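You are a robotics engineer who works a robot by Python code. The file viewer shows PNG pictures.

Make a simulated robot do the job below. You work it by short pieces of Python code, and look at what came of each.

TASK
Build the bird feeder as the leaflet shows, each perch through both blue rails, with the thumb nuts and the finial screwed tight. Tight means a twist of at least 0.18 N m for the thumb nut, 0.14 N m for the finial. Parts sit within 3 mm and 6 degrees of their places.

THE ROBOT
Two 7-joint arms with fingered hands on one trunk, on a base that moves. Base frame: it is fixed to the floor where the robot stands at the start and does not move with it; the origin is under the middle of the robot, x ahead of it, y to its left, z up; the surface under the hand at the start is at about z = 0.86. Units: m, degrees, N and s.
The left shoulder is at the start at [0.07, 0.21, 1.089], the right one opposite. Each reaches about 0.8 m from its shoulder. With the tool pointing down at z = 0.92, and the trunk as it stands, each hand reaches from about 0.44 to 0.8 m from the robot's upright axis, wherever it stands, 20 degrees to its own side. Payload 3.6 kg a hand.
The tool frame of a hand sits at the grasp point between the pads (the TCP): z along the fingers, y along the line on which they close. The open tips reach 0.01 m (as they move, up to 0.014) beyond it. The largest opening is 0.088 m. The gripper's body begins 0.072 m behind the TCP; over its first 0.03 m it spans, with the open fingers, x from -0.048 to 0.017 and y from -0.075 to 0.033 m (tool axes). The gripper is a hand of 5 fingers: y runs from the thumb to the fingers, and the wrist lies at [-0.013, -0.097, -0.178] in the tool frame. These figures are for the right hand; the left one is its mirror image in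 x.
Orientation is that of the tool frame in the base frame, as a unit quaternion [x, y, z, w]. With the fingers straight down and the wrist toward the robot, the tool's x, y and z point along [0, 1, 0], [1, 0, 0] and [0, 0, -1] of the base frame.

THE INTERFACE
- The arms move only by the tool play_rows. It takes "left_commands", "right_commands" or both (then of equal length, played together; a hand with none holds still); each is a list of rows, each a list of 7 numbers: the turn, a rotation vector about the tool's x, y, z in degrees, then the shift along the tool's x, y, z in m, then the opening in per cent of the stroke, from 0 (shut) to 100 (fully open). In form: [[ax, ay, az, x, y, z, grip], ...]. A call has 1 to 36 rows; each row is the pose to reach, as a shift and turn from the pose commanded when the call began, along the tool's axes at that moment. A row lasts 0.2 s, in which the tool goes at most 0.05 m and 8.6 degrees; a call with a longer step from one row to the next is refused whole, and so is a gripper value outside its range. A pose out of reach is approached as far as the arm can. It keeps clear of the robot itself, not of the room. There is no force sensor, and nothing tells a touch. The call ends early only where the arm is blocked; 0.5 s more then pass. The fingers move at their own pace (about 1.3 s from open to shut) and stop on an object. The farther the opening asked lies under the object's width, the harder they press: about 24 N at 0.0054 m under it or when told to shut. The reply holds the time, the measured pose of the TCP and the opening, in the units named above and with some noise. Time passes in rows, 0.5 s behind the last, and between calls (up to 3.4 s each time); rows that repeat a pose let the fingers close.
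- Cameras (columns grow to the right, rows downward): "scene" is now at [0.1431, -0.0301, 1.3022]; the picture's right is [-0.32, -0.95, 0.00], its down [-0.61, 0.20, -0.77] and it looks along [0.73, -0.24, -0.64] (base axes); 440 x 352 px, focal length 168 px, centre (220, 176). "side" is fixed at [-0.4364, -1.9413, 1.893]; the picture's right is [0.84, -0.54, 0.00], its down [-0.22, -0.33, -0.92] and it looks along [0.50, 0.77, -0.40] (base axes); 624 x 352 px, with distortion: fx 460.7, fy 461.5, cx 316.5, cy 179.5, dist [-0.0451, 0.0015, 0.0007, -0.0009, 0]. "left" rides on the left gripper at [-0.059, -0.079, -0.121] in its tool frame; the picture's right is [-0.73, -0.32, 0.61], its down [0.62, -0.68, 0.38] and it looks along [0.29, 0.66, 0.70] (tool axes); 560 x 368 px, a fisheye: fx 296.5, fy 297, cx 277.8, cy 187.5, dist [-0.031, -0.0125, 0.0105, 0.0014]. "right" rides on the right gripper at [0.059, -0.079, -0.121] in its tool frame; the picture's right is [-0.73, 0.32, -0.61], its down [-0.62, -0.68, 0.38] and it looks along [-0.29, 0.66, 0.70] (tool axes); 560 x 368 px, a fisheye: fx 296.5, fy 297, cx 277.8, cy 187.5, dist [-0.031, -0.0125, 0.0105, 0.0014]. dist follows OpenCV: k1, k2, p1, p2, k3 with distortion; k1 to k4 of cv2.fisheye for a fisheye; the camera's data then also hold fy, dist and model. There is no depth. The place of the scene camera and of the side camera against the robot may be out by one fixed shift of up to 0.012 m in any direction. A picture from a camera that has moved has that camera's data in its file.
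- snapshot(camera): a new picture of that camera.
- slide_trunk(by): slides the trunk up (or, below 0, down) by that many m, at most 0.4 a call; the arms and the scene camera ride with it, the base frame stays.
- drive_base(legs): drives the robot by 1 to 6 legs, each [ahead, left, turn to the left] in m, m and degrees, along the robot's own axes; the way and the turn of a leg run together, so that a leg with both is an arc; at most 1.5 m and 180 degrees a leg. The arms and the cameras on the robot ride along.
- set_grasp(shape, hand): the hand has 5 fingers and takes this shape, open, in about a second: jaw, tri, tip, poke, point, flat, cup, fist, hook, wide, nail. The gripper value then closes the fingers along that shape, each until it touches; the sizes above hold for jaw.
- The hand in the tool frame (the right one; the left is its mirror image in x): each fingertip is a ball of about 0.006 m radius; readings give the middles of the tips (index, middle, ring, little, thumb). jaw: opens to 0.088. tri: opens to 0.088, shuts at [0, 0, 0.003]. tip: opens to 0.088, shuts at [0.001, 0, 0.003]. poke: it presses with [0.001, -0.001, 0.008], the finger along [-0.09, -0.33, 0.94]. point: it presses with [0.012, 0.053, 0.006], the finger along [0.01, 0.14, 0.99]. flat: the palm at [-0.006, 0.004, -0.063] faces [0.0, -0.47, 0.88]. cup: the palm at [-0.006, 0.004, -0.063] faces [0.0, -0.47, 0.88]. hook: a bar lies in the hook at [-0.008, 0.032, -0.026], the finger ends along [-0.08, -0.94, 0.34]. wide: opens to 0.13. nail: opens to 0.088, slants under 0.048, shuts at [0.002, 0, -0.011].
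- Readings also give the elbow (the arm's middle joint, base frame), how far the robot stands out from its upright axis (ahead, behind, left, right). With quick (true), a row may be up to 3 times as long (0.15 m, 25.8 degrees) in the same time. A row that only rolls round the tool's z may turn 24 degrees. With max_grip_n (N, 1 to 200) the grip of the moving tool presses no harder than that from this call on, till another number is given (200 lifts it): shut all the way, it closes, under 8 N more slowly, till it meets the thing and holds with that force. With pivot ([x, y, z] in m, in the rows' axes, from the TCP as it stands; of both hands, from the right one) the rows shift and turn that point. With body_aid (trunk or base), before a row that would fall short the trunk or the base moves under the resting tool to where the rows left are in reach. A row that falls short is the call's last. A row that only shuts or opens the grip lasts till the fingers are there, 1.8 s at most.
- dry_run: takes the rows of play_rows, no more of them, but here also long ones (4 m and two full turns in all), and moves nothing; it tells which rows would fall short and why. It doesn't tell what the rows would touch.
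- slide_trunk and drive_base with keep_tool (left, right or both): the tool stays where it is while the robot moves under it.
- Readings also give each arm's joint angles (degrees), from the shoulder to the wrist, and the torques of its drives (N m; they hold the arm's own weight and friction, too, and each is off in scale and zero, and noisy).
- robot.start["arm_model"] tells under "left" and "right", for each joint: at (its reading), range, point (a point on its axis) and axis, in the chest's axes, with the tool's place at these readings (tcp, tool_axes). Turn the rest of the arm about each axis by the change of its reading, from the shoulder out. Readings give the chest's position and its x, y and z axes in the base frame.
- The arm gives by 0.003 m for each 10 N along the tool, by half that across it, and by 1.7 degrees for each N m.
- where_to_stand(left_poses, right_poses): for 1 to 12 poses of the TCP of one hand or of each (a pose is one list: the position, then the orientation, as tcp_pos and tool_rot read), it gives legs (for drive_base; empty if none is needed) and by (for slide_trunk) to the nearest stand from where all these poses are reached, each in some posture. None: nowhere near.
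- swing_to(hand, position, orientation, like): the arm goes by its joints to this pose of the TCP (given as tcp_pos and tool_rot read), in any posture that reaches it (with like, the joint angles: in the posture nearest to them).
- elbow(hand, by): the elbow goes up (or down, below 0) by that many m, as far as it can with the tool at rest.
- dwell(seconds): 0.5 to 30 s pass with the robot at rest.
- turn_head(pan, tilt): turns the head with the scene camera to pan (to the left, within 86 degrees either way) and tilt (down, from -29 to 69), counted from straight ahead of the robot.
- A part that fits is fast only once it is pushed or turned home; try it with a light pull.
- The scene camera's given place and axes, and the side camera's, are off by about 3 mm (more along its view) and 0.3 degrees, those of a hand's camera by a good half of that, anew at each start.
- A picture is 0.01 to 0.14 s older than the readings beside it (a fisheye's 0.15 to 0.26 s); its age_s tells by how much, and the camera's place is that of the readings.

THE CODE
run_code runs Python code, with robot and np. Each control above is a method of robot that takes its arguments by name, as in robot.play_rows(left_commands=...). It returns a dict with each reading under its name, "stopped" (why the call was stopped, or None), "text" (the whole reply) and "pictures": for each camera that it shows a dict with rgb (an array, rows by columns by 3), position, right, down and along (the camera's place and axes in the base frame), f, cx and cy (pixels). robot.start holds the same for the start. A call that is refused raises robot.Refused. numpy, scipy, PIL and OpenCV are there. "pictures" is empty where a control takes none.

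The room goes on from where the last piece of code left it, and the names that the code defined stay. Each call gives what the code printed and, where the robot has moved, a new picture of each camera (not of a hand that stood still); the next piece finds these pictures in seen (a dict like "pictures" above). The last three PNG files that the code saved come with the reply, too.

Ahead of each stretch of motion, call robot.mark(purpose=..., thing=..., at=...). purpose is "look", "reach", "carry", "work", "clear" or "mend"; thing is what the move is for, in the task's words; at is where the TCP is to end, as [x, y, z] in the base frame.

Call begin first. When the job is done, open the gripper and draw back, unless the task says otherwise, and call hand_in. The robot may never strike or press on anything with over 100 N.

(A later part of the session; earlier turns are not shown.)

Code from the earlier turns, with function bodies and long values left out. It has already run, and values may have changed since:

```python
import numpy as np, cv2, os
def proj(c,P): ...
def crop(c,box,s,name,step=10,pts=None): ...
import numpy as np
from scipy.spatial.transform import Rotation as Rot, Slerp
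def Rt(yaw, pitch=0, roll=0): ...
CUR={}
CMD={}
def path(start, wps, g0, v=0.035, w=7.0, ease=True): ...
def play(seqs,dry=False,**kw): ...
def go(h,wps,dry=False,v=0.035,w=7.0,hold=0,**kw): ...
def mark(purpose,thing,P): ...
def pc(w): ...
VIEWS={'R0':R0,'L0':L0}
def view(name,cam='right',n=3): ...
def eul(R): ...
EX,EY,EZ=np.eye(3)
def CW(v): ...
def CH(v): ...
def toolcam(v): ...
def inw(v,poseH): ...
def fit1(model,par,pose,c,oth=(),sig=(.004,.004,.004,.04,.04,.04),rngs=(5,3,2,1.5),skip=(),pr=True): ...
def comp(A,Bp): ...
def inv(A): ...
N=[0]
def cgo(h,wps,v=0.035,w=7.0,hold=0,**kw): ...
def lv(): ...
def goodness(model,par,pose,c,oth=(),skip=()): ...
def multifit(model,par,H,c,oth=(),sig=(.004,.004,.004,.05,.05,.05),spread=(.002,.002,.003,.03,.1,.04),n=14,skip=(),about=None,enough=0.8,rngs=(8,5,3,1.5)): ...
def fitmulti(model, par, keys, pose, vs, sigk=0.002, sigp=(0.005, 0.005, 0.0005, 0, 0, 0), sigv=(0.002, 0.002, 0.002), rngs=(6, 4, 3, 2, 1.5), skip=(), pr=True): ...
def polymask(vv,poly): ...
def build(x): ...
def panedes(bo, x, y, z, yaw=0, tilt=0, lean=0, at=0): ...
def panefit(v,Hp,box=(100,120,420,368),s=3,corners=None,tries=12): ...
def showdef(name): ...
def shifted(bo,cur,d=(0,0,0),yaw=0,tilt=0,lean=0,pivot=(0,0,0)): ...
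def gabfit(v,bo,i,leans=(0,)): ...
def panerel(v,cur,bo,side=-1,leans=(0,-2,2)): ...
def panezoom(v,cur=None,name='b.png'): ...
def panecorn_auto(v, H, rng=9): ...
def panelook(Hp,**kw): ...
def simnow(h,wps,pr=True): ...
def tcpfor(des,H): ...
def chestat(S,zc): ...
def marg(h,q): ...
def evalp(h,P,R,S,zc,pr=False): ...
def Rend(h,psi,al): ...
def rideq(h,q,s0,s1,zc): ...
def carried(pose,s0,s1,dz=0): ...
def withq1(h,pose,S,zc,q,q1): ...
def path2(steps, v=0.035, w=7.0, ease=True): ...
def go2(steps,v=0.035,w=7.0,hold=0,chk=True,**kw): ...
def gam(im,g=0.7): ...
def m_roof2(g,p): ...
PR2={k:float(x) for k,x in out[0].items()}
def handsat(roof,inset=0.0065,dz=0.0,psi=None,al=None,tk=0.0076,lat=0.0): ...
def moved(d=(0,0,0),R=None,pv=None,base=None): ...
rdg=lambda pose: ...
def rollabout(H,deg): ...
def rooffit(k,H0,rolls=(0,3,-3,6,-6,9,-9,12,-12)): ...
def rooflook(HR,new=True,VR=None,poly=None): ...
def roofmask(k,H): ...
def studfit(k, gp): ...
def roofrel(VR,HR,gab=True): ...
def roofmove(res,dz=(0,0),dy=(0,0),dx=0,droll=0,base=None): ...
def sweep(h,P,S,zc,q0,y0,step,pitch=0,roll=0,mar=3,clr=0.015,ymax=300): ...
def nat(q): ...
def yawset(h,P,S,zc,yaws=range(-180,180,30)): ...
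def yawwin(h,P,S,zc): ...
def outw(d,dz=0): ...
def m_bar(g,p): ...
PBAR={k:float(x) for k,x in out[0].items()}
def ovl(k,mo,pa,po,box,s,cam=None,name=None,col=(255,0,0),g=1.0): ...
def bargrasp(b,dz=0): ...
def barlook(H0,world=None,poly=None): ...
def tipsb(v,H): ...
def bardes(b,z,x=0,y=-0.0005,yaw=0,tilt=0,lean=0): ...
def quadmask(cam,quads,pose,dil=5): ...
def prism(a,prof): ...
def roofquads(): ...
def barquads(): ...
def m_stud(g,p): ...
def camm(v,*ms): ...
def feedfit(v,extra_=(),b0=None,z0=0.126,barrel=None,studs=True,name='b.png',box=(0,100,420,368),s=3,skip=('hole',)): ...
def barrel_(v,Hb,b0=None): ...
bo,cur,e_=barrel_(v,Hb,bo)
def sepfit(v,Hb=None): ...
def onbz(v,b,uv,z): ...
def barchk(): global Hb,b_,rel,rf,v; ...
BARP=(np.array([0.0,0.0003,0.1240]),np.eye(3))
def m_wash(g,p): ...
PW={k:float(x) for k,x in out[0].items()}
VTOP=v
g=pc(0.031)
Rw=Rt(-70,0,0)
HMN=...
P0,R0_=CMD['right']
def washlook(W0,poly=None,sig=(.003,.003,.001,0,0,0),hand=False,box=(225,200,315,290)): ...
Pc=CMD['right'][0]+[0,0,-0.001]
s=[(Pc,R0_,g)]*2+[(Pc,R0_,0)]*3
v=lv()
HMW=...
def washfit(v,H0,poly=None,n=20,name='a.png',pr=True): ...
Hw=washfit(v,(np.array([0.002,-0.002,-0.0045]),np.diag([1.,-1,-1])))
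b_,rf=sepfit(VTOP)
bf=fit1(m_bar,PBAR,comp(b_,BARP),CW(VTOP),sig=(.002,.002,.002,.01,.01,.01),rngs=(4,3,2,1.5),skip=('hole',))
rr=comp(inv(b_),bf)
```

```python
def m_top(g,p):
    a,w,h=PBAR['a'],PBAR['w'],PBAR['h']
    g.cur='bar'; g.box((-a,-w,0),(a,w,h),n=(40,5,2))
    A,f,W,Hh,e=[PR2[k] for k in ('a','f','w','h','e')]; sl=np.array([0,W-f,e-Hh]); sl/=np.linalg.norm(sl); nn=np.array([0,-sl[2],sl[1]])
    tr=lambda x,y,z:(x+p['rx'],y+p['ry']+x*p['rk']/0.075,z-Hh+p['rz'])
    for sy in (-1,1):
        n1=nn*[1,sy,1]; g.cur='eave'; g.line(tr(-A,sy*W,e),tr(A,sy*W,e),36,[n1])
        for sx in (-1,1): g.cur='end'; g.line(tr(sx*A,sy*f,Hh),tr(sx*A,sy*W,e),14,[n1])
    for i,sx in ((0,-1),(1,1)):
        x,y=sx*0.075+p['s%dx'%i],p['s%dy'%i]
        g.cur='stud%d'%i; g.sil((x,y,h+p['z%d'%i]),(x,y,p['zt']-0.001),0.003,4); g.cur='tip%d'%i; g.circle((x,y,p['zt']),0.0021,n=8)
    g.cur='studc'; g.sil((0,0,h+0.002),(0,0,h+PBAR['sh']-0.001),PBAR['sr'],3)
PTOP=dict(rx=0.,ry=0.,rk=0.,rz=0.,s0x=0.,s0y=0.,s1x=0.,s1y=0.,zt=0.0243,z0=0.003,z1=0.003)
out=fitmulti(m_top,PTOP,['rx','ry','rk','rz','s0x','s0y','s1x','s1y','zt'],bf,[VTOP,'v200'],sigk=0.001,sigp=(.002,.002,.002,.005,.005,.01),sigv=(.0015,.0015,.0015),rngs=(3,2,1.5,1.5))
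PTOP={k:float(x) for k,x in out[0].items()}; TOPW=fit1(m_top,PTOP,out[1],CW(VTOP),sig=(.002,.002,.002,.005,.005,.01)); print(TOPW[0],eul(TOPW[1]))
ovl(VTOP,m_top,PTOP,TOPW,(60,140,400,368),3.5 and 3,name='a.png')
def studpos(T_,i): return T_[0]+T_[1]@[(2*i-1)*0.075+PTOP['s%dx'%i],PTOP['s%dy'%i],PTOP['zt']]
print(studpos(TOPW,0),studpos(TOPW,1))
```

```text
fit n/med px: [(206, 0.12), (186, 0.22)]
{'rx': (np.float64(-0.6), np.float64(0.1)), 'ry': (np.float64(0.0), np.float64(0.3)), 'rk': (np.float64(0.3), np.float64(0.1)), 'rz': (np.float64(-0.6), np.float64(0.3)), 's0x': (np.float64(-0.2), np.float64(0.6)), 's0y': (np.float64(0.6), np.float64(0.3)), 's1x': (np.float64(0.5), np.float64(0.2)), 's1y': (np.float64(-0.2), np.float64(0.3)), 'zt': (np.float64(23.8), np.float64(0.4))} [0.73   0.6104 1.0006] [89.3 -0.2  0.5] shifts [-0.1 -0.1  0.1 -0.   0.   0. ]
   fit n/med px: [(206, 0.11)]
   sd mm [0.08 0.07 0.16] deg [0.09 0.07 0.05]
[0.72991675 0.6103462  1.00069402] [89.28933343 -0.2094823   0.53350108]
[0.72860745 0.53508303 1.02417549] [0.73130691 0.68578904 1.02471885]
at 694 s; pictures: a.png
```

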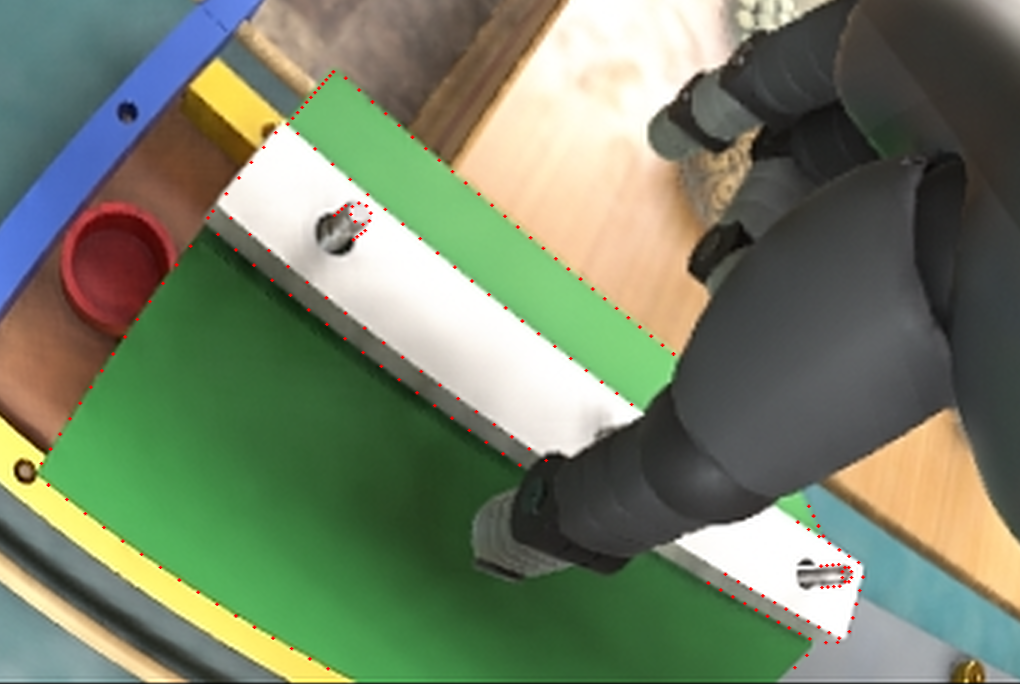

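```python
Hw=(np.array([0.0009,-0.0027,-0.0035]),Hw[1])
Rs=Rt(15,0,0)
def tcpat(pt,R,H): return pt-R@H[0]
Pa=tcpat(studpos(TOPW,1)+[0,0,0.008],Rs,Hw); print(Pa)
wps=[(np.array([0.66,0.10,0.97]),Rw,0,0.03),(np.array([0.71,0.42,1.05]),Rt(-5,0,0),0,0.04),(Pa+[0,-0.03,0.018],Rs,0,0.035),(Pa,Rs,0,0.012)]
o=simnow('right',wps)
r=cgo('right',wps,w=8,hold=4)
def topfit(v,T0,ms=(),name='b.png',box=(100,120,400,368),s=3,skip=()):
    c=camm(v,*ms); T_,gd=multifit(m_top,PTOP,T0,c,sig=(.003,.003,.003,.004,.004,.01),spread=(.001,.001,.001,.001,.001,.003),n=5,enough=0.9,rngs=(6,4,2,1.5,1.5),skip=skip)
    print('   top',T_[0].round(4),eul(T_[1]).round(2),'good %.2f'%gd)
    if name: ovl(v,m_top,PTOP,T_,box,s,cam=c,name=name,g=0.8)
    return T_
def discmask(v,H,R,z0=0,z1=0.002,dil=7):
    t=np.linspace(0,6.283,24)[:,None]; X=np.concatenate([R*(np.cos(t)*EX+np.sin(t)*EY)+z*EZ for z in (z0,z1)]); uv=proj(CH(v),X@H[1].T+H[0])
    m=np.zeros((368,560),np.uint8); cv2.fillConvexPoly(m,cv2.convexHull(uv.round().astype(np.int32)),1); return cv2.dilate(m,np.ones((dil,dil),np.uint8))
def washchk(i):
    global v,Hw,TOPW,e_
    N[0]+=1; v=lv(); view(v,'right',4); Hw=washfit(v,Hw); TOPW=topfit(v,TOPW,[discmask(v,Hw,0.01)])
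    e_=inw(v,Hw)[0]-studpos(TOPW,i); print('   washer from stud tip (u,v,z)',(e_*1000).round(2),'tips',VIEWS[v]['tips'][0],VIEWS[v]['tips'][4])
washchk(1)
```

```text
[0.73414785 0.68561852 1.02921885]
     [0.66 0.1  0.97] [-70.   0.   0.] [  60.  100. -103.   93.   54.  -65.  129.] [16, 0.133, 'table', 0.0]
     [0.71 0.42 1.05] [-5.  0.  0.] [ 71.  80. -89. 103.  44. -68.  88.] [10, 0.114, 'leaf', 0.0]
     [0.734 0.656 1.047] [15.  0.  0.] [ 76.  42. -87.  68.  48. -62.  68.] [12, 0.102, 'leaf', 0.0]
     [0.734 0.686 1.029] [15.  0.  0.] [ 75.  35. -88.  58.  48. -59.  67.] [20, 0.087, 'leaf', 0.0]
right P [0.7336 0.6857 1.0263] ypr [15.15 -0.12 -0.19] err mm [-0.6  0.1 -2.9] open 0.0118 
   q [76.1, 37.2, -90.5, 62.1, 48.9, -59.5, 69.5] tq [15.92, 1.38, 4.74, 0.49, -0.36, 0.17, 0.16] elbow [0.52  0.386 1.276] clear {'leaf': 0.092, 'feeder': 0.118}
   stand [ 0.028  0.417 45.2  ] chest z 1.3381 t 700.5
    v205 washer in tool [ 0.3 -2.7 -3.1] n [ 0.109  0.035 -0.993] good 0.90
    v205 washer in tool [ 0.4 -2.9 -3.4] n [ 0.101  0.031 -0.994] good 0.86
    v205 washer in tool [ 0.1 -2.6 -2.9] n [ 0.157  0.051 -0.986] good 0.86
    v205 washer in tool [ 0.4 -2.9 -3.4] n [ 0.129  0.026 -0.991] good 0.86
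   top [0.7292 0.6093 1.0009] [89.31 -0.34  0.52] good 0.91
   washer from stud tip (u,v,z) [0.93 1.16 3.27] tips [ 0.0019  0.0115 -0.0099] [ 0.0013 -0.0151 -0.0113]
at 700 s; pictures: scene, right, side, a.png, b.png
```

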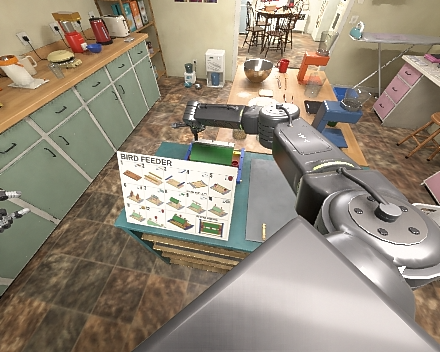

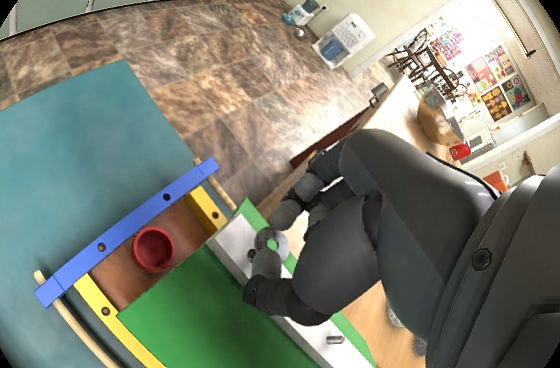

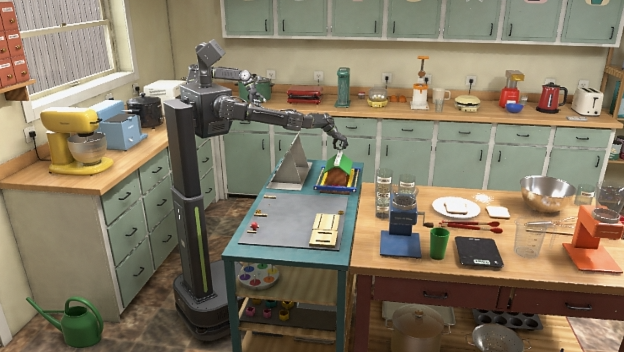

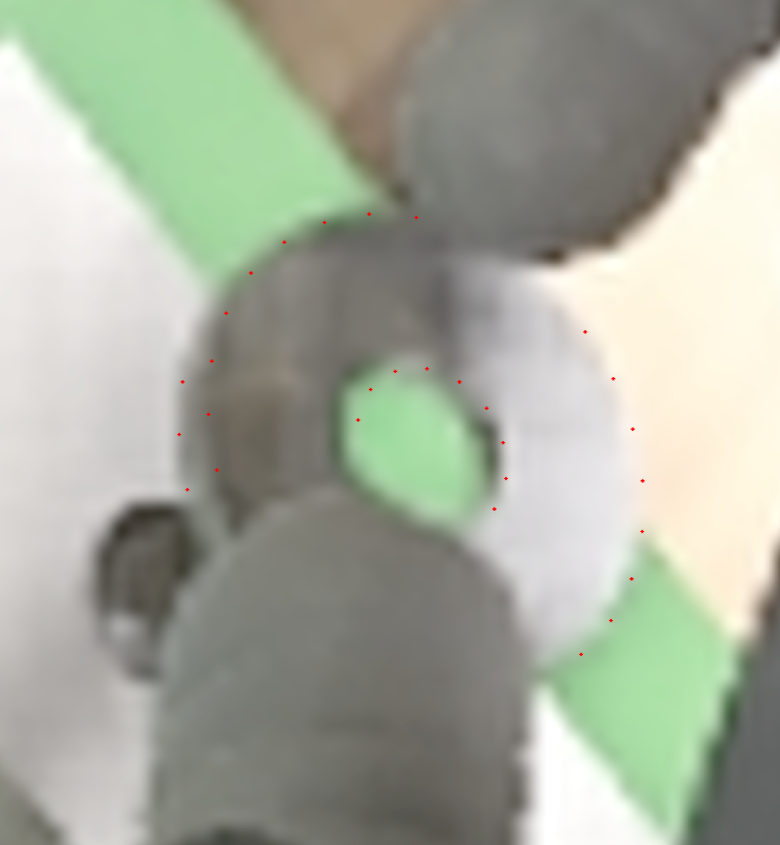

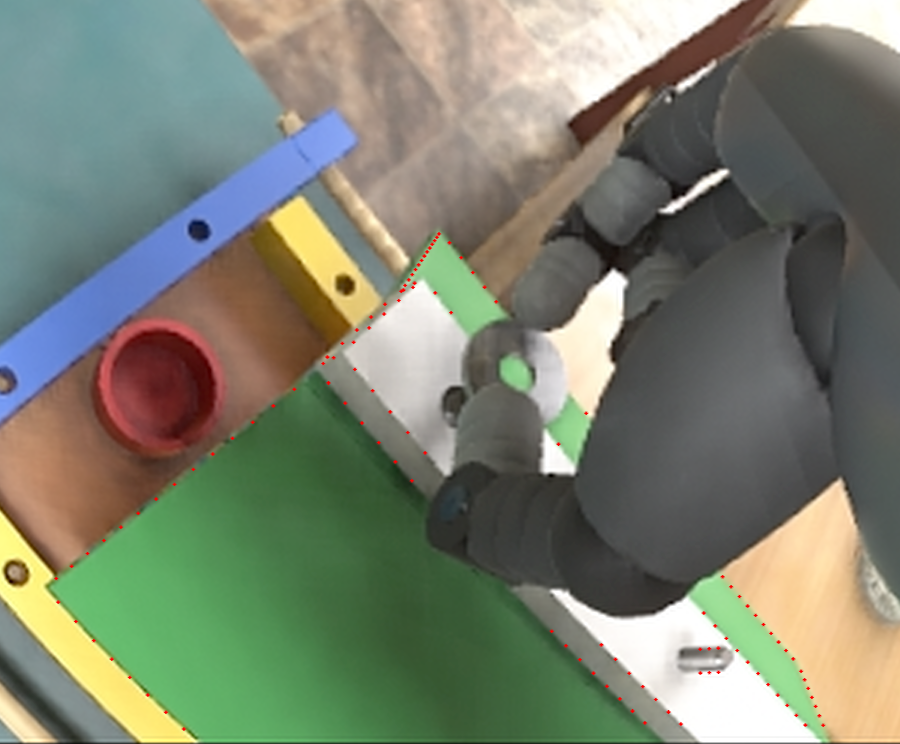

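```python
P0,R0_=CMD['right']
r=go('right',[(P0+[-e_[0],-e_[1],-0.0018],R0_,0,0.0008)],hold=4)
washchk(1)
```

```text
right P [0.7318 0.6839 1.0259] ypr [15.15 -0.12 -0.19] err mm [-1.4 -0.5 -1.5] open 0.0118 
   q [76.0, 37.8, -90.5, 63.1, 48.6, -59.7, 69.9] tq [16.28, 1.32, 4.66, 0.45, -0.38, 0.19, 0.15] elbow [0.523 0.384 1.275] clear {'leaf': 0.092, 'feeder': 0.117}
   stand [ 0.028  0.417 45.2  ] chest z 1.3381 t 702.3
    v206 washer in tool [-0.2 -2.1 -2.3] n [ 0.192  0.072 -0.979] good 0.90
    v206 washer in tool [ 0.  -2.5 -2.8] n [ 0.174  0.068 -0.982] good 0.90
    v206 washer in tool [ 0.1 -2.6 -2.9] n [ 0.181  0.082 -0.98 ] good 0.90
    v206 washer in tool [ 0.1 -2.6 -2.9] n [ 0.176  0.07  -0.982] good 0.87
   top [0.7285 0.6096 1.0003] [89.54 -0.33  0.6 ] good 0.93
   washer from stud tip (u,v,z) [ 0.66 -2.21  2.22] tips [ 0.0019  0.0115 -0.0099] [ 0.0013 -0.0151 -0.0113]
at 702 s; pictures: scene, side, a.png, b.png
```

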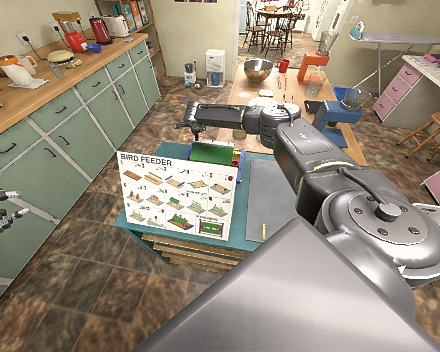

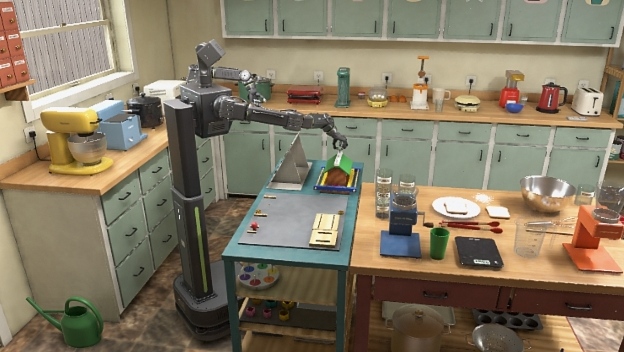

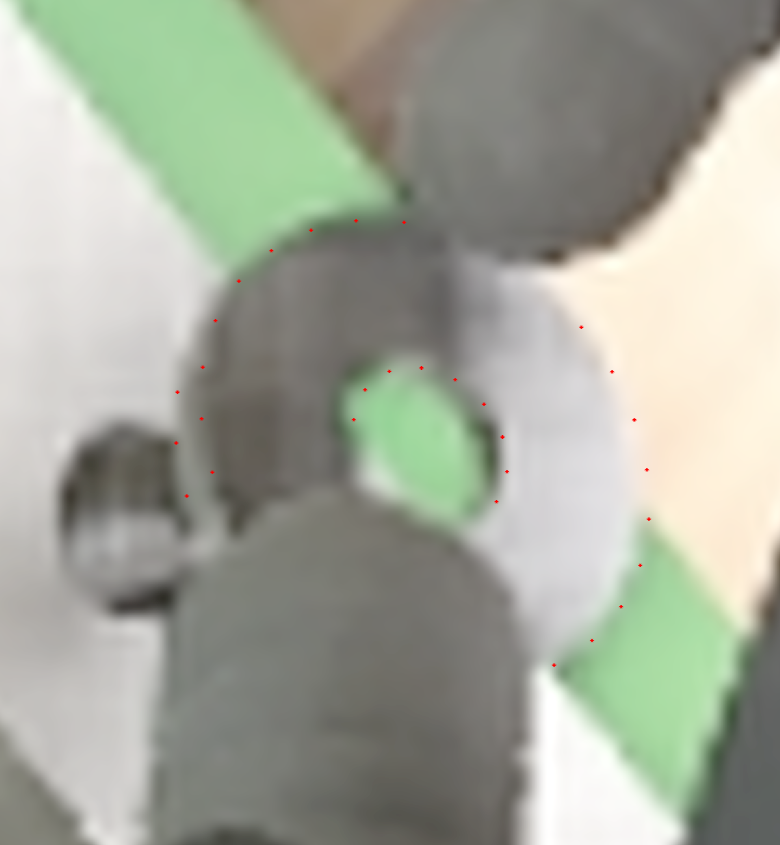

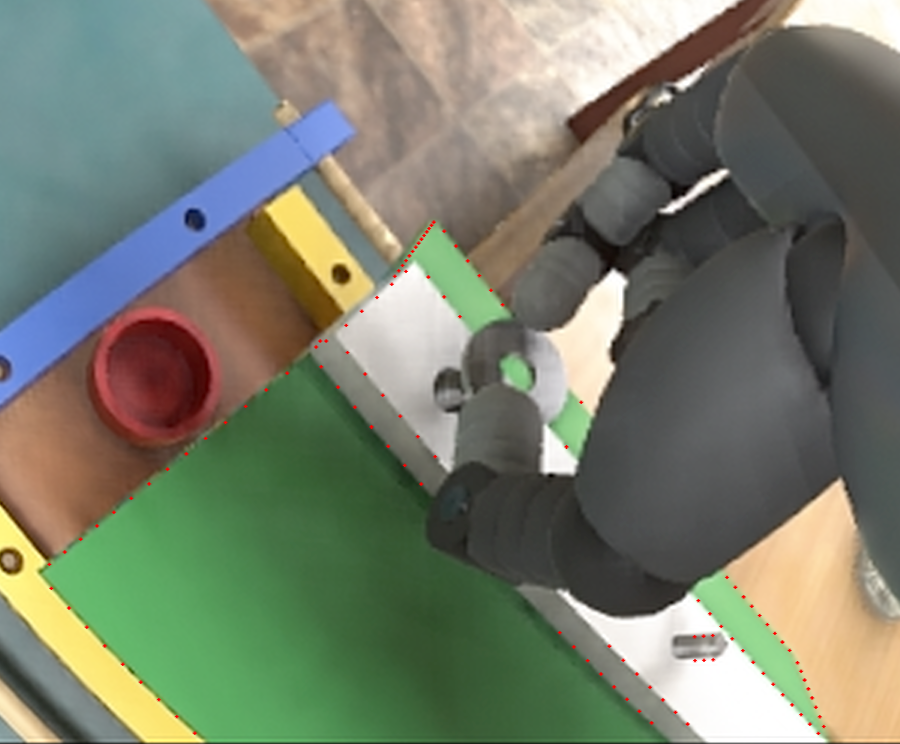

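```python
def washfit2(v,H0,poly=None):
    # depth along the ray is held by the prior
    polymask(v,poly or HMW); c=CH(v)
    W=fit1(m_wash,PW,H0,c,sig=(.0006,.0006,.0003,.1,.1,0),rngs=(3,2,1.5,1.2),pr=False); gd=goodness(m_wash,PW,W,c,[])
    print('   ',v,'washer in tool',(W[0]*1000).round(1),'n',W[1][:,2].round(3),'good %.2f'%gd); ovl(v,m_wash,PW,W,(240,210,300,275),13,cam=c,name='a.png',g=0.6); return W
HW0=(np.array([0.0004,-0.0028,-0.0034]),Rot.from_rotvec([0.04,-0.12,0]).as_matrix()@np.diag([1.,-1,-1]))
def washchk(i,new=True):
    global v,Hw,TOPW,e_
    if new: N[0]+=1; v=lv(); view(v,'right',4)
    Hw=washfit2(v,HW0); TOPW=topfit(v,TOPW,[discmask(v,Hw,0.01)])
    e_=inw(v,Hw)[0]-studpos(TOPW,i); print('   washer from stud tip (u,v,z)',(e_*1000).round(2))
washchk(1,False)
P0,R0_=CMD['right']
r=go('right',[(P0+[-0.7*e_[0],-0.7*e_[1],-0.0008],R0_,0,0.0006)],hold=4)
washchk(1)
```

```text
v206 washer in tool [ 0.3 -2.9 -3.4] n [ 0.136  0.052 -0.989] good 0.83
   top [0.7285 0.6096 1.0003] [89.54 -0.32  0.61] good 0.93
   washer from stud tip (u,v,z) [-0.25 -1.85  3.3 ]
right P [0.7331 0.6834 1.0251] ypr [15.15 -0.12 -0.19] err mm [-0.2 -2.4 -1.5] open 0.0118 
   q [75.9, 37.6, -90.4, 62.7, 48.6, -59.5, 69.8] tq [16.27, 0.62, 4.55, 0.17, -0.36, 0.18, 0.15] elbow [0.522 0.386 1.272] clear {'leaf': 0.091, 'feeder': 0.117}
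   stand [ 0.028  0.417 45.2  ] chest z 1.3381 t 704.2
    v207 washer in tool [ 0.3 -3.  -3.4] n [ 0.134  0.049 -0.99 ] good 0.79
   top [0.7282 0.6097 1.0014] [89.46 -0.27  0.59] good 0.95
   washer from stud tip (u,v,z) [ 0.04 -1.55  2.1 ]
at 704 s; pictures: scene, side, a.png, b.png
```

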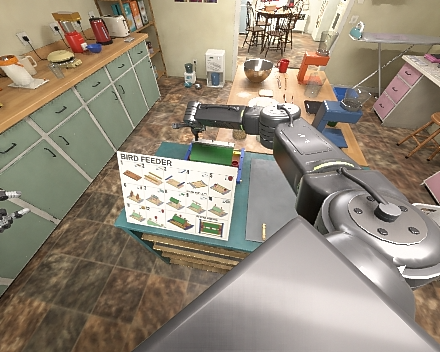

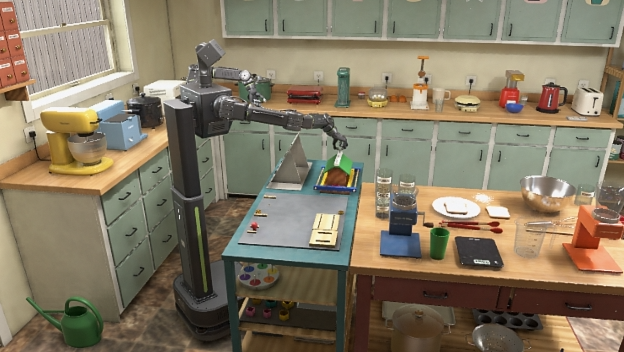

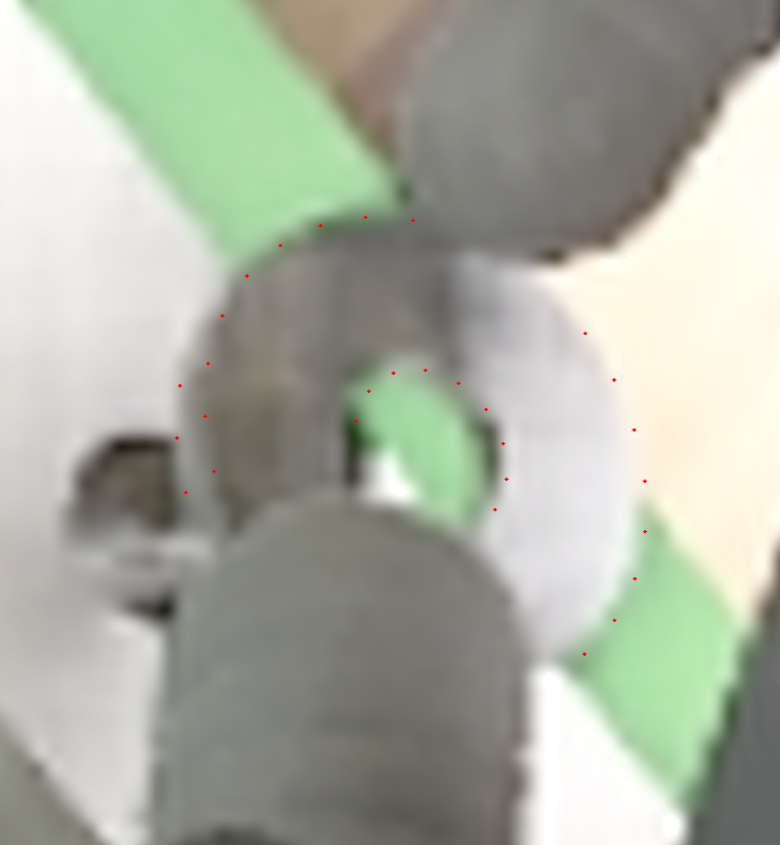

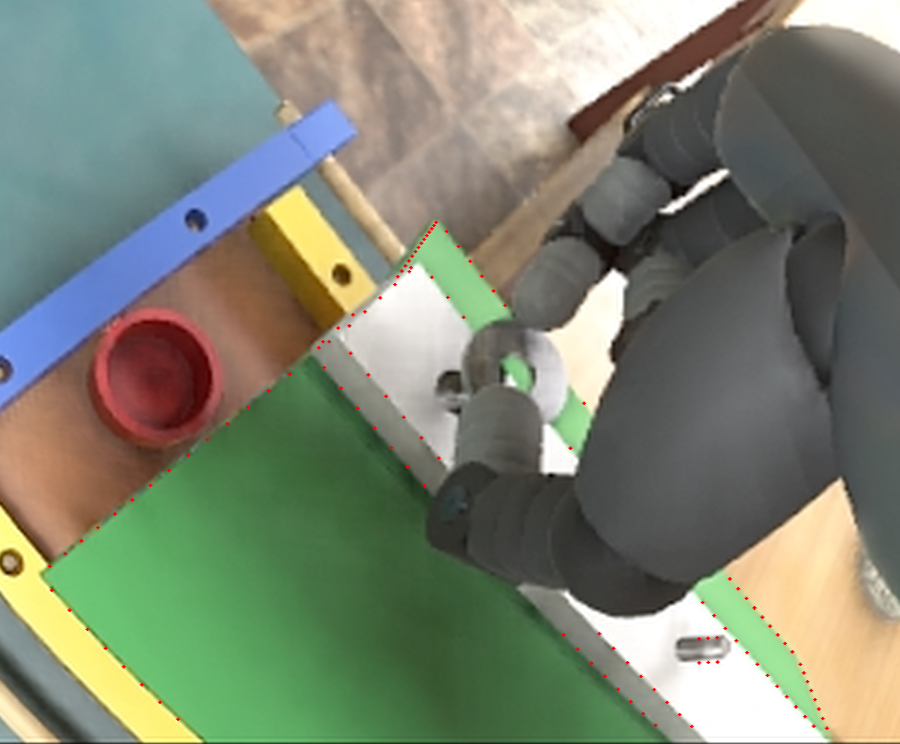

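```python
P0,R0_=CMD['right']
r=go('right',[(P0+[0,0.0014,-0.0010],R0_,0,0.0006)],hold=4)
washchk(1)
```

```text
right P [0.7323 0.6865 1.024 ] ypr [15.15 -0.12 -0.19] err mm [-1.1 -0.7 -1.6] open 0.0123 
   q [76.3, 37.0, -91.8, 61.7, 49.3, -58.6, 70.0] tq [16.2, 1.41, 4.41, 0.41, -0.3, 0.18, 0.14] elbow [0.522 0.389 1.277] clear {'leaf': 0.092, 'feeder': 0.115}
   stand [ 0.028  0.417 45.2  ] chest z 1.3397 t 706.1
    v208 washer in tool [ 1.2 -2.9 -3.2] n [ 0.163  0.04  -0.986] good 0.84
   top [0.7298 0.6098 1.0011] [89.38 -0.26  0.47] good 0.95
   washer from stud tip (u,v,z) [0.51 1.07 1.68]
at 706 s; pictures: scene, side, a.png, b.png
```

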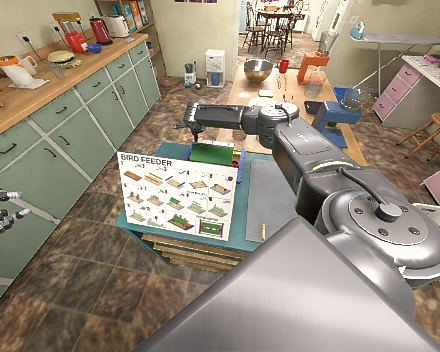

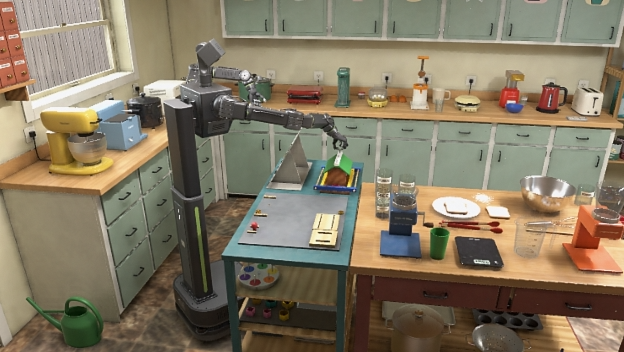

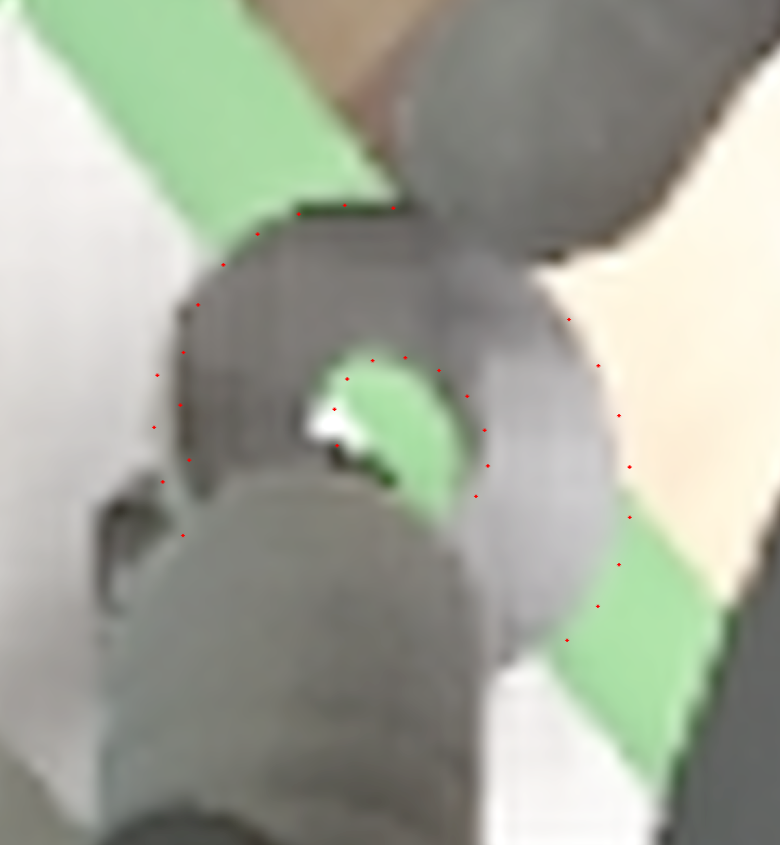

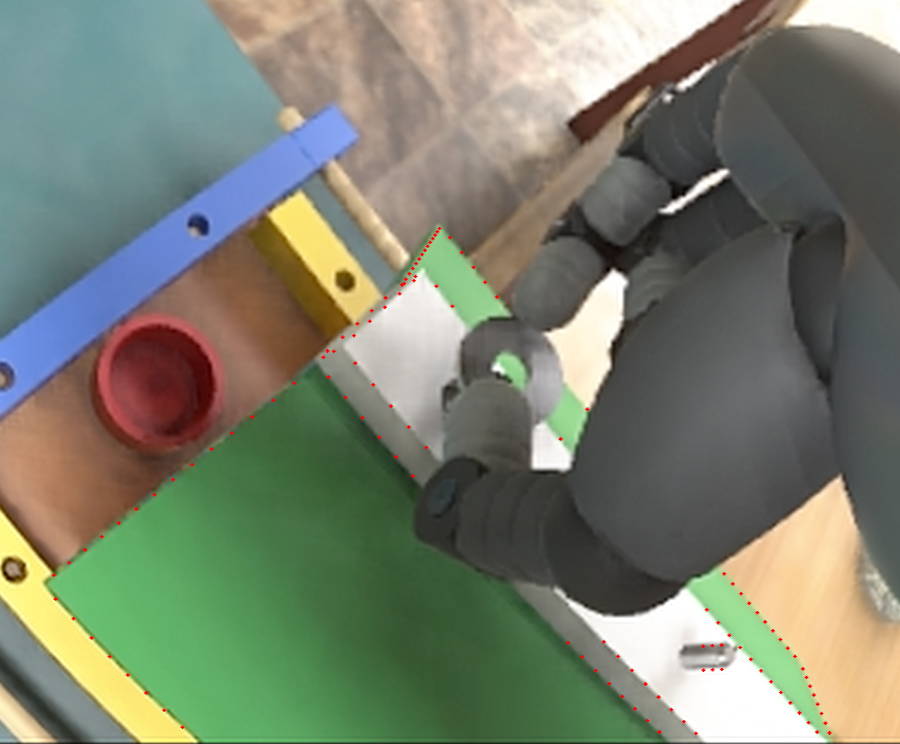

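```python
P0,R0_=CMD['right']
r=go('right',[(P0+[-0.0004,-0.0009,-0.0008],R0_,0,0.0006),(P0+[-0.0004,-0.0009,-0.0032],R0_,0,0.0008)],hold=4)
HMW=[(236,292),(245,274),(246,258),(253,246),(264,243.5),(274,247),(280,256),(281,275),(290,274),(300,245),(292,226),(283,231.5),(274,229),(268,221),(272,205),(300,160),(345,122),(560,120),(560,368),(420,368),(420,340),(385,300),(372,283),(345,300),(325,326),(290,330),(265,324),(238,312)]
washchk(1)
```

```text
right P [0.7325 0.6845 1.0214] ypr [15.15 -0.12 -0.19] err mm [-0.5 -1.7 -1. ] open 0.0122 
   q [75.9, 37.3, -91.8, 62.2, 48.9, -58.5, 70.5] tq [16.5, 1.05, 5.03, 0.58, -0.37, 0.2, 0.09] elbow [0.523 0.386 1.276] clear {'leaf': 0.09, 'feeder': 0.112}
   stand [ 0.028  0.417 45.2  ] chest z 1.3397 t 708.6
    v209 washer in tool [ 0.9 -2.9 -3.3] n [ 0.168  0.011 -0.986] good 0.86
   top [0.7286 0.6105 1.001 ] [89.49 -0.29  0.59] good 0.93
   washer from stud tip (u,v,z) [-0.54 -0.78 -1.41]
at 709 s; pictures: scene, right, side, a.png, b.png
```

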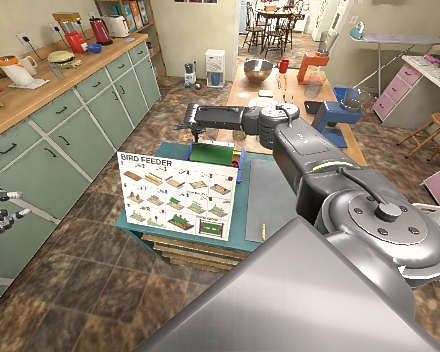

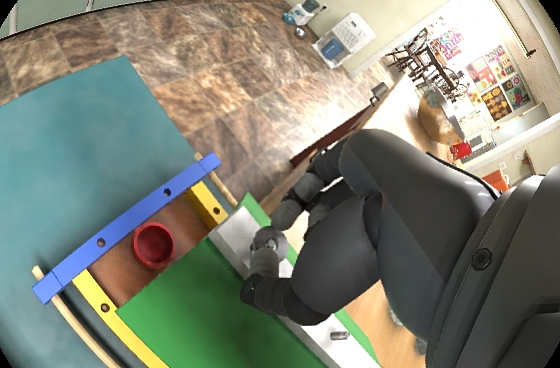

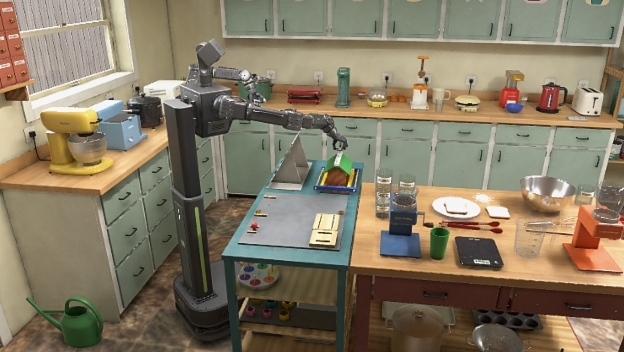

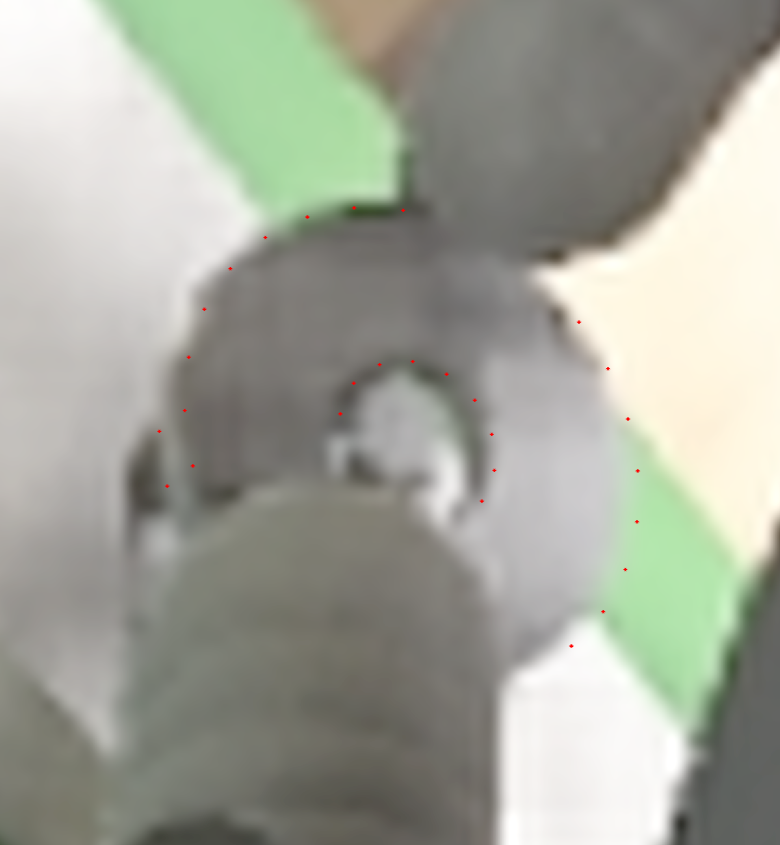

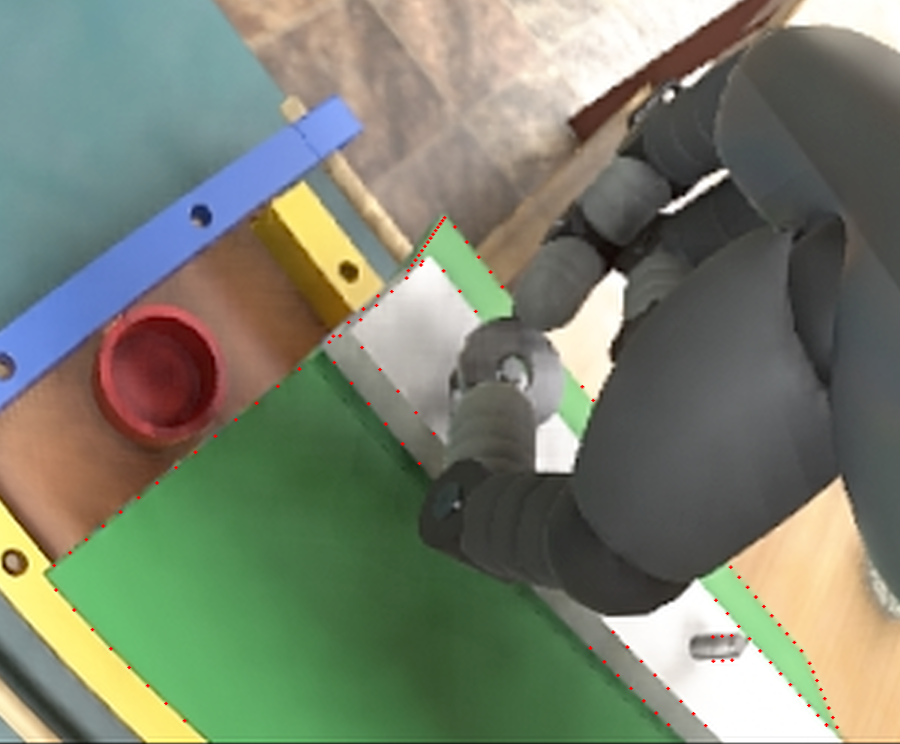

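```python
P0,R0_=CMD['right']; Pd=P0+[0.0003,0.0005,-0.0102]; g=pc(0.030)
s=path(CMD['right'],[(Pd,R0_,0,0.002)],0); s=s+[s[-1]]
r=play({'right':s})
mark('clear','first washer',Pd+[0,0,0.035])
r=go('right',[(Pd+[0,0,0.0006],R0_,g,0.0002),(Pd+[0,-0.004,0.036],R0_,g,0.012)],hold=3)
N[0]+=1; v=lv(); view(v,'right',4); polymask(v,HMN); crop(VIEWS[v],(190,210,290,310),9,'a.png',20)
```

```text
right P [0.7322 0.6856 1.0096] ypr [15.15 -0.12 -0.19] err mm [-1.1 -1.1 -2.6] open 0.0122 
   q [74.8, 36.3, -91.8, 60.4, 48.4, -57.2, 70.6] tq [15.41, 0.81, 4.7, -0.1, -0.39, 0.25, 0.1] elbow [0.518 0.392 1.269] clear {'leaf': 0.083, 'feeder': 0.101}
   stand [ 0.028  0.417 45.2  ] chest z 1.3397 t 710.6
right P [0.7322 0.6815 1.0467] ypr [15.06 -0.12 -0.19] err mm [-1.  -1.3 -1.5] open 0.0304 
   q [77.7, 39.2, -90.2, 65.4, 49.5, -61.6, 69.3] tq [15.82, 0.44, 4.69, 0.17, -0.35, 0.19, 0.1] elbow [0.524 0.379 1.286] clear {'leaf': 0.105}
   stand [ 0.028  0.417 45.2  ] chest z 1.3397 t 713.7
at 714 s; pictures: scene, right, side, a.png
```

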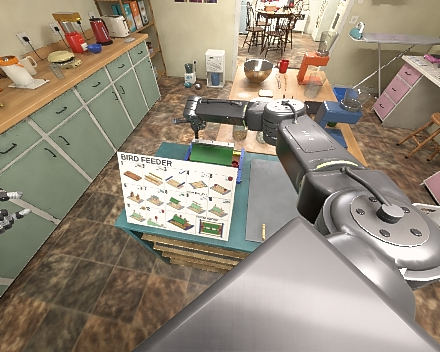

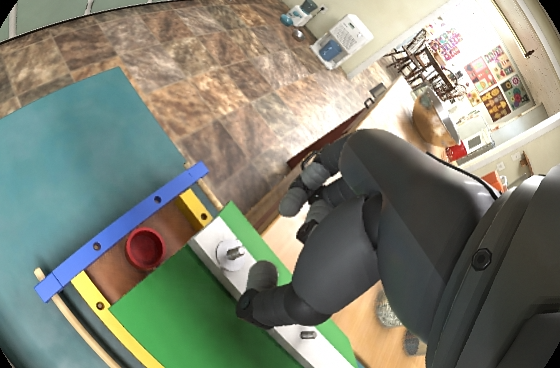

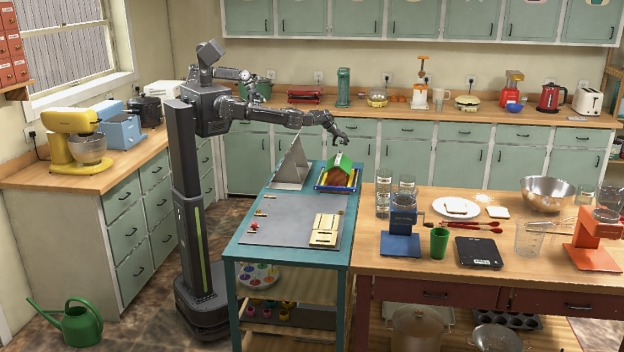

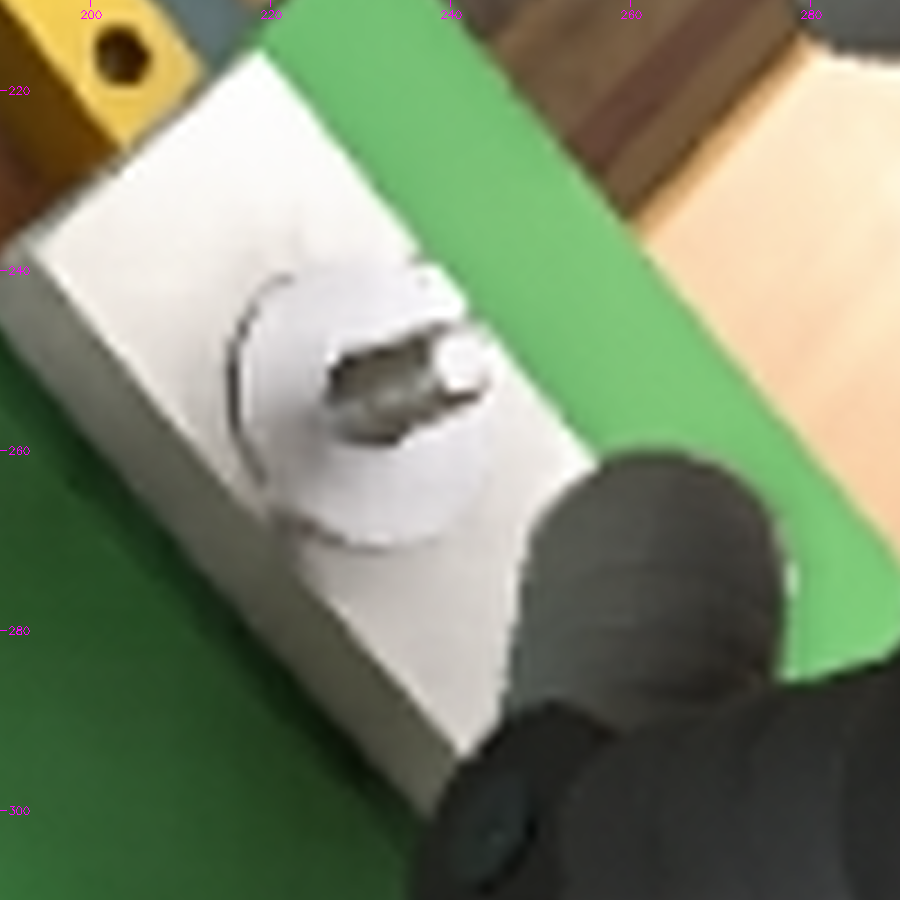

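```python
wNear=(np.array([0.418,0.265,0.868]),np.eye(3))
for k in ('v105','v126','v129','v172','v181'):
    VIEWS[k].setdefault('mask',np.zeros((368,560),np.uint8))
    W=fit1(m_wash,PW,wNear,CW(k),sig=(.004,.004,.0003,0,0,0),rngs=(6,4,2,1.5),pr=False); print(k,W[0].round(4),round(goodness(m_wash,PW,W,CW(k),[]),2))
for yw in (20,35,50,65):
    print(yw)
    wps=[(np.array([0.70,0.45,1.06]),Rt(20,0,0),0),(np.array([0.52,0.29,1.0]),Rt(yw,0,0),0),(np.array([0.418,0.265,0.895]),Rt(yw,0,0),0),(np.array([0.418,0.265,0.864]),Rt(yw,0,0),0),(np.array([0.52,0.29,1.0]),Rt(yw,0,0),0),(np.array([0.70,0.45,1.06]),Rt(20,0,0),0),(np.array([0.73,0.535,1.01]),Rt(20,0,0),0)]
    o=simnow('right',wps)
```

```text
v105 [0.4181 0.2625 0.868 ] 1.0
v126 [0.4177 0.2614 0.868 ] 0.84
v129 [0.4174 0.2659 0.868 ] 0.84
v172 [0.42   0.2621 0.868 ] 1.0
v181 [0.4184 0.2638 0.868 ] 0.84
20
     [0.7  0.45 1.06] [20.  0.  0.] [ 75.  82. -92. 105.  49. -53.  65.] [20, 0.092, 'leaf', 0.0]
     [0.52 0.29 1.  ] [20.  0.  0.] [  65.  115. -115.  137.    7.  -40.   93.] [7, 0.047, 'leaf', 0.0]
     [0.418 0.265 0.895] [20.  0.  0.] [  58.   92. -146.  130.  -36.  -61.  137.] [1, 0.114, 'table', 0.0001]
     [0.418 0.265 0.864] [20.  0.  0.] [  54.   82. -146.  124.  -36.  -65.  145.] [1, 0.083, 'table', 0.0001]
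     [0.52 0.29 1.  ] [20.  0.  0.] [  59.  114. -111.  137.    5.  -40.   97.] [3, 0.11, 'table', 0.0001]
     [0.7  0.45 1.06] [20.  0.  0.] [ 66.  82. -82. 105.  49. -54.  64.] [9, 0.047, 'leaf', 0.0]
     [0.73  0.535 1.01 ] [20.  0.  0.] [ 65.  63. -83.  86.  45. -53.  65.] [27, 0.094, 'leaf', 0.0]
35
     [0.7  0.45 1.06] [20.  0.  0.] [ 75.  82. -92. 105.  49. -53.  65.] [20, 0.092, 'leaf', 0.0]
     [0.52 0.29 1.  ] [35.  0.  0.] [  66.  118. -115.  133.   13.  -26.   74.] [11, 0.053, 'leaf', 0.0]
     [0.418 0.265 0.895] [35.  0.  0.] [  60.   97. -146.  128.  -47.  -48.  131.] [1, 0.114, 'table', 0.0]
     [0.418 0.265 0.864] [35.  0.  0.] [  55.   87. -146.  122.  -48.  -54.  139.] [1, 0.083, 'table', 0.0]
     [0.52 0.29 1.  ] [35.  0.  0.] [  48.  115. -103.  133.   -2.  -25.   95.] [4, 0.11, 'table', 0.0002]
     [0.7  0.45 1.06] [20.  0.  0.] [ 45.  81. -59. 105.  48. -57.  61.] [12, 0.053, 'leaf', 0.0]
     [0.73  0.535 1.01 ] [20.  0.  0.] [ 49.  60. -60.  86.  41. -59.  57.] [22, 0.09, 'leaf', 0.0]
50
     [0.7  0.45 1.06] [20.  0.  0.] [ 75.  82. -92. 105.  49. -53.  65.] [20, 0.092, 'leaf', 0.0]
     [0.52 0.29 1.  ] [50.  0.  0.] [  61.  117. -111.  129.   31.  -12.   47.] [15, 0.056, 'leaf', 0.0]
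     [0.418 0.265 0.895] [50.  0.  0.] [  63.  101. -146.  124.  -58.  -34.  127.] [1, 0.114, 'table', 0.0001]
     [0.418 0.265 0.864] [50.  0.  0.] [  57.   90. -146.  118.  -60.  -42.  136.] [1, 0.083, 'table', 0.0002]
     [0.52 0.29 1.  ] [50.  0.  0.] [ 38. 115. -96. 129. -18. -11. 101.] [6, 0.11, 'table', 0.0001]
     [0.7  0.45 1.06] [20.  0.  0.] [-47. 111.  16. 105.  51. -39.  81.] [16, 0.056, 'leaf', 0.0001]
     [0.73  0.535 1.01 ] [20.  0.  0.] [-65. 146.   6.  86.  48. -17. 118.] [1, 0.094, 'leaf', 0.0002]
65
     [0.7  0.45 1.06] [20.  0.  0.] [ 75.  82. -92. 105.  49. -53.  65.] [20, 0.092, 'leaf', 0.0]
     [0.52 0.29 1.  ] [65.  0.  0.] [ 22. 115. -83. 124.  72.   8.   3.] [20, 0.06, 'leaf', 0.0002]
     [0.418 0.265 0.895] [65.  0.  0.] [  36.   99. -120.  121.  105.   28.  -44.] [20, 0.114, 'table', 0.0001]
     [0.418 0.265 0.864] [65.  0.  0.] [  36.   92. -123.  115.  104.   32.  -41.] [24, 0.083, 'table', 0.0]
     [0.52 0.29 1.  ] [65.  0.  0.] [  62.  117. -110.  124.  101.  -11.  -34.] [20, 0.11, 'table', 0.0002]
     [0.7  0.45 1.06] [20.  0.  0.] [  83.   82. -102.  105.   49.  -52.   66.] [20, 0.06, 'leaf', 0.0002]
     [0.73  0.535 1.01 ] [20.  0.  0.] [  79.   63. -103.   86.   48.  -48.   71.] [30, 0.094, 'leaf', 0.0]
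at 714 s; pictures: none, as the robot has not moved
```

```python
wNear=(np.array([0.4183,0.2632,0.868]),np.eye(3)); g=pc(0.031); Rw=Rt(25,0,0)
wps=[(np.array([0.71,0.43,1.055]),Rt(20,0,0),g,0.04),(np.array([0.55,0.27,1.0]),Rw,g,0.04),(wNear[0]+[0.015,0,0.05],Rw,g,0.03),(wNear[0]+[0,0,0.022],Rw,g,0.012)]
o=simnow('right',wps)
mark('reach','second washer',wNear[0]+[0,0,-0.004])
r=cgo('right',wps,w=8,hold=4)
v,W1=washlook(wNear,sig=(.004,.004,.0007,0,0,0))
W2=fit1(m_wash,PW,W1,CW(v),sig=(.003,.003,.005,0,0,0),rngs=(2,1.5)); print(W1[0],W2[0])
tc=toolcam(v); tips=np.array(VIEWS[v]['tips'])[[0,4]]; print('tips world',(tips@tc[1].T+tc[0]).round(4),'tc',tc[0],CMD['right'][0])
```

```text
[0.71  0.43  1.055] [20.  0.  0.] [ 74.  84. -92. 103.  50. -50.  62.] [20, 0.099, 'leaf', 0.0]
     [0.55 0.27 1.  ] [25.  0.  0.] [  67.  117. -114.  129.   16.  -29.   80.] [15, 0.07, 'leaf', 0.0]
     [0.433 0.263 0.918] [25.  0.  0.] [  66.  104. -146.  132.  -35.  -48.  124.] [1, 0.137, 'table', 0.0001]
     [0.418 0.263 0.89 ] [25.  0.  0.] [  58.   92. -146.  128.  -40.  -58.  136.] [1, 0.109, 'table', 0.0]
right P [0.4171 0.2597 0.8912] ypr [25.2  -0.23 -0.11] err mm [-1.2 -3.5  1.2] open 0.0304 
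   q [57.7, 92.4, -147.9, 128.2, -42.2, -58.4, 137.9] tq [0.63, 5.17, 0.31, 2.22, -0.26, -0.28, 0.13] elbow [0.439 0.098 1.318] clear {'table': 0.111}
   stand [ 0.028  0.417 45.2  ] chest z 1.342 t 719.2
v211 washer in tool [ 3.1  1.5 21.7] n [ 0.    -0.003 -1.   ] good 1.00
   fit n/med px: [(48, 0.14)]
   sd mm [0.65 0.14 0.97] deg [0. 0. 0.]
[0.41884833 0.26347116 0.86813816] [0.41862307 0.26350602 0.86848366]
tips world [[0.4368 0.2698 0.8995]
 [0.3983 0.2517 0.9016]] tc [0.41884931 0.26006963 0.88985303] [0.4183 0.2632 0.89  ]
at 719 s; pictures: scene, right, side, a.png
```

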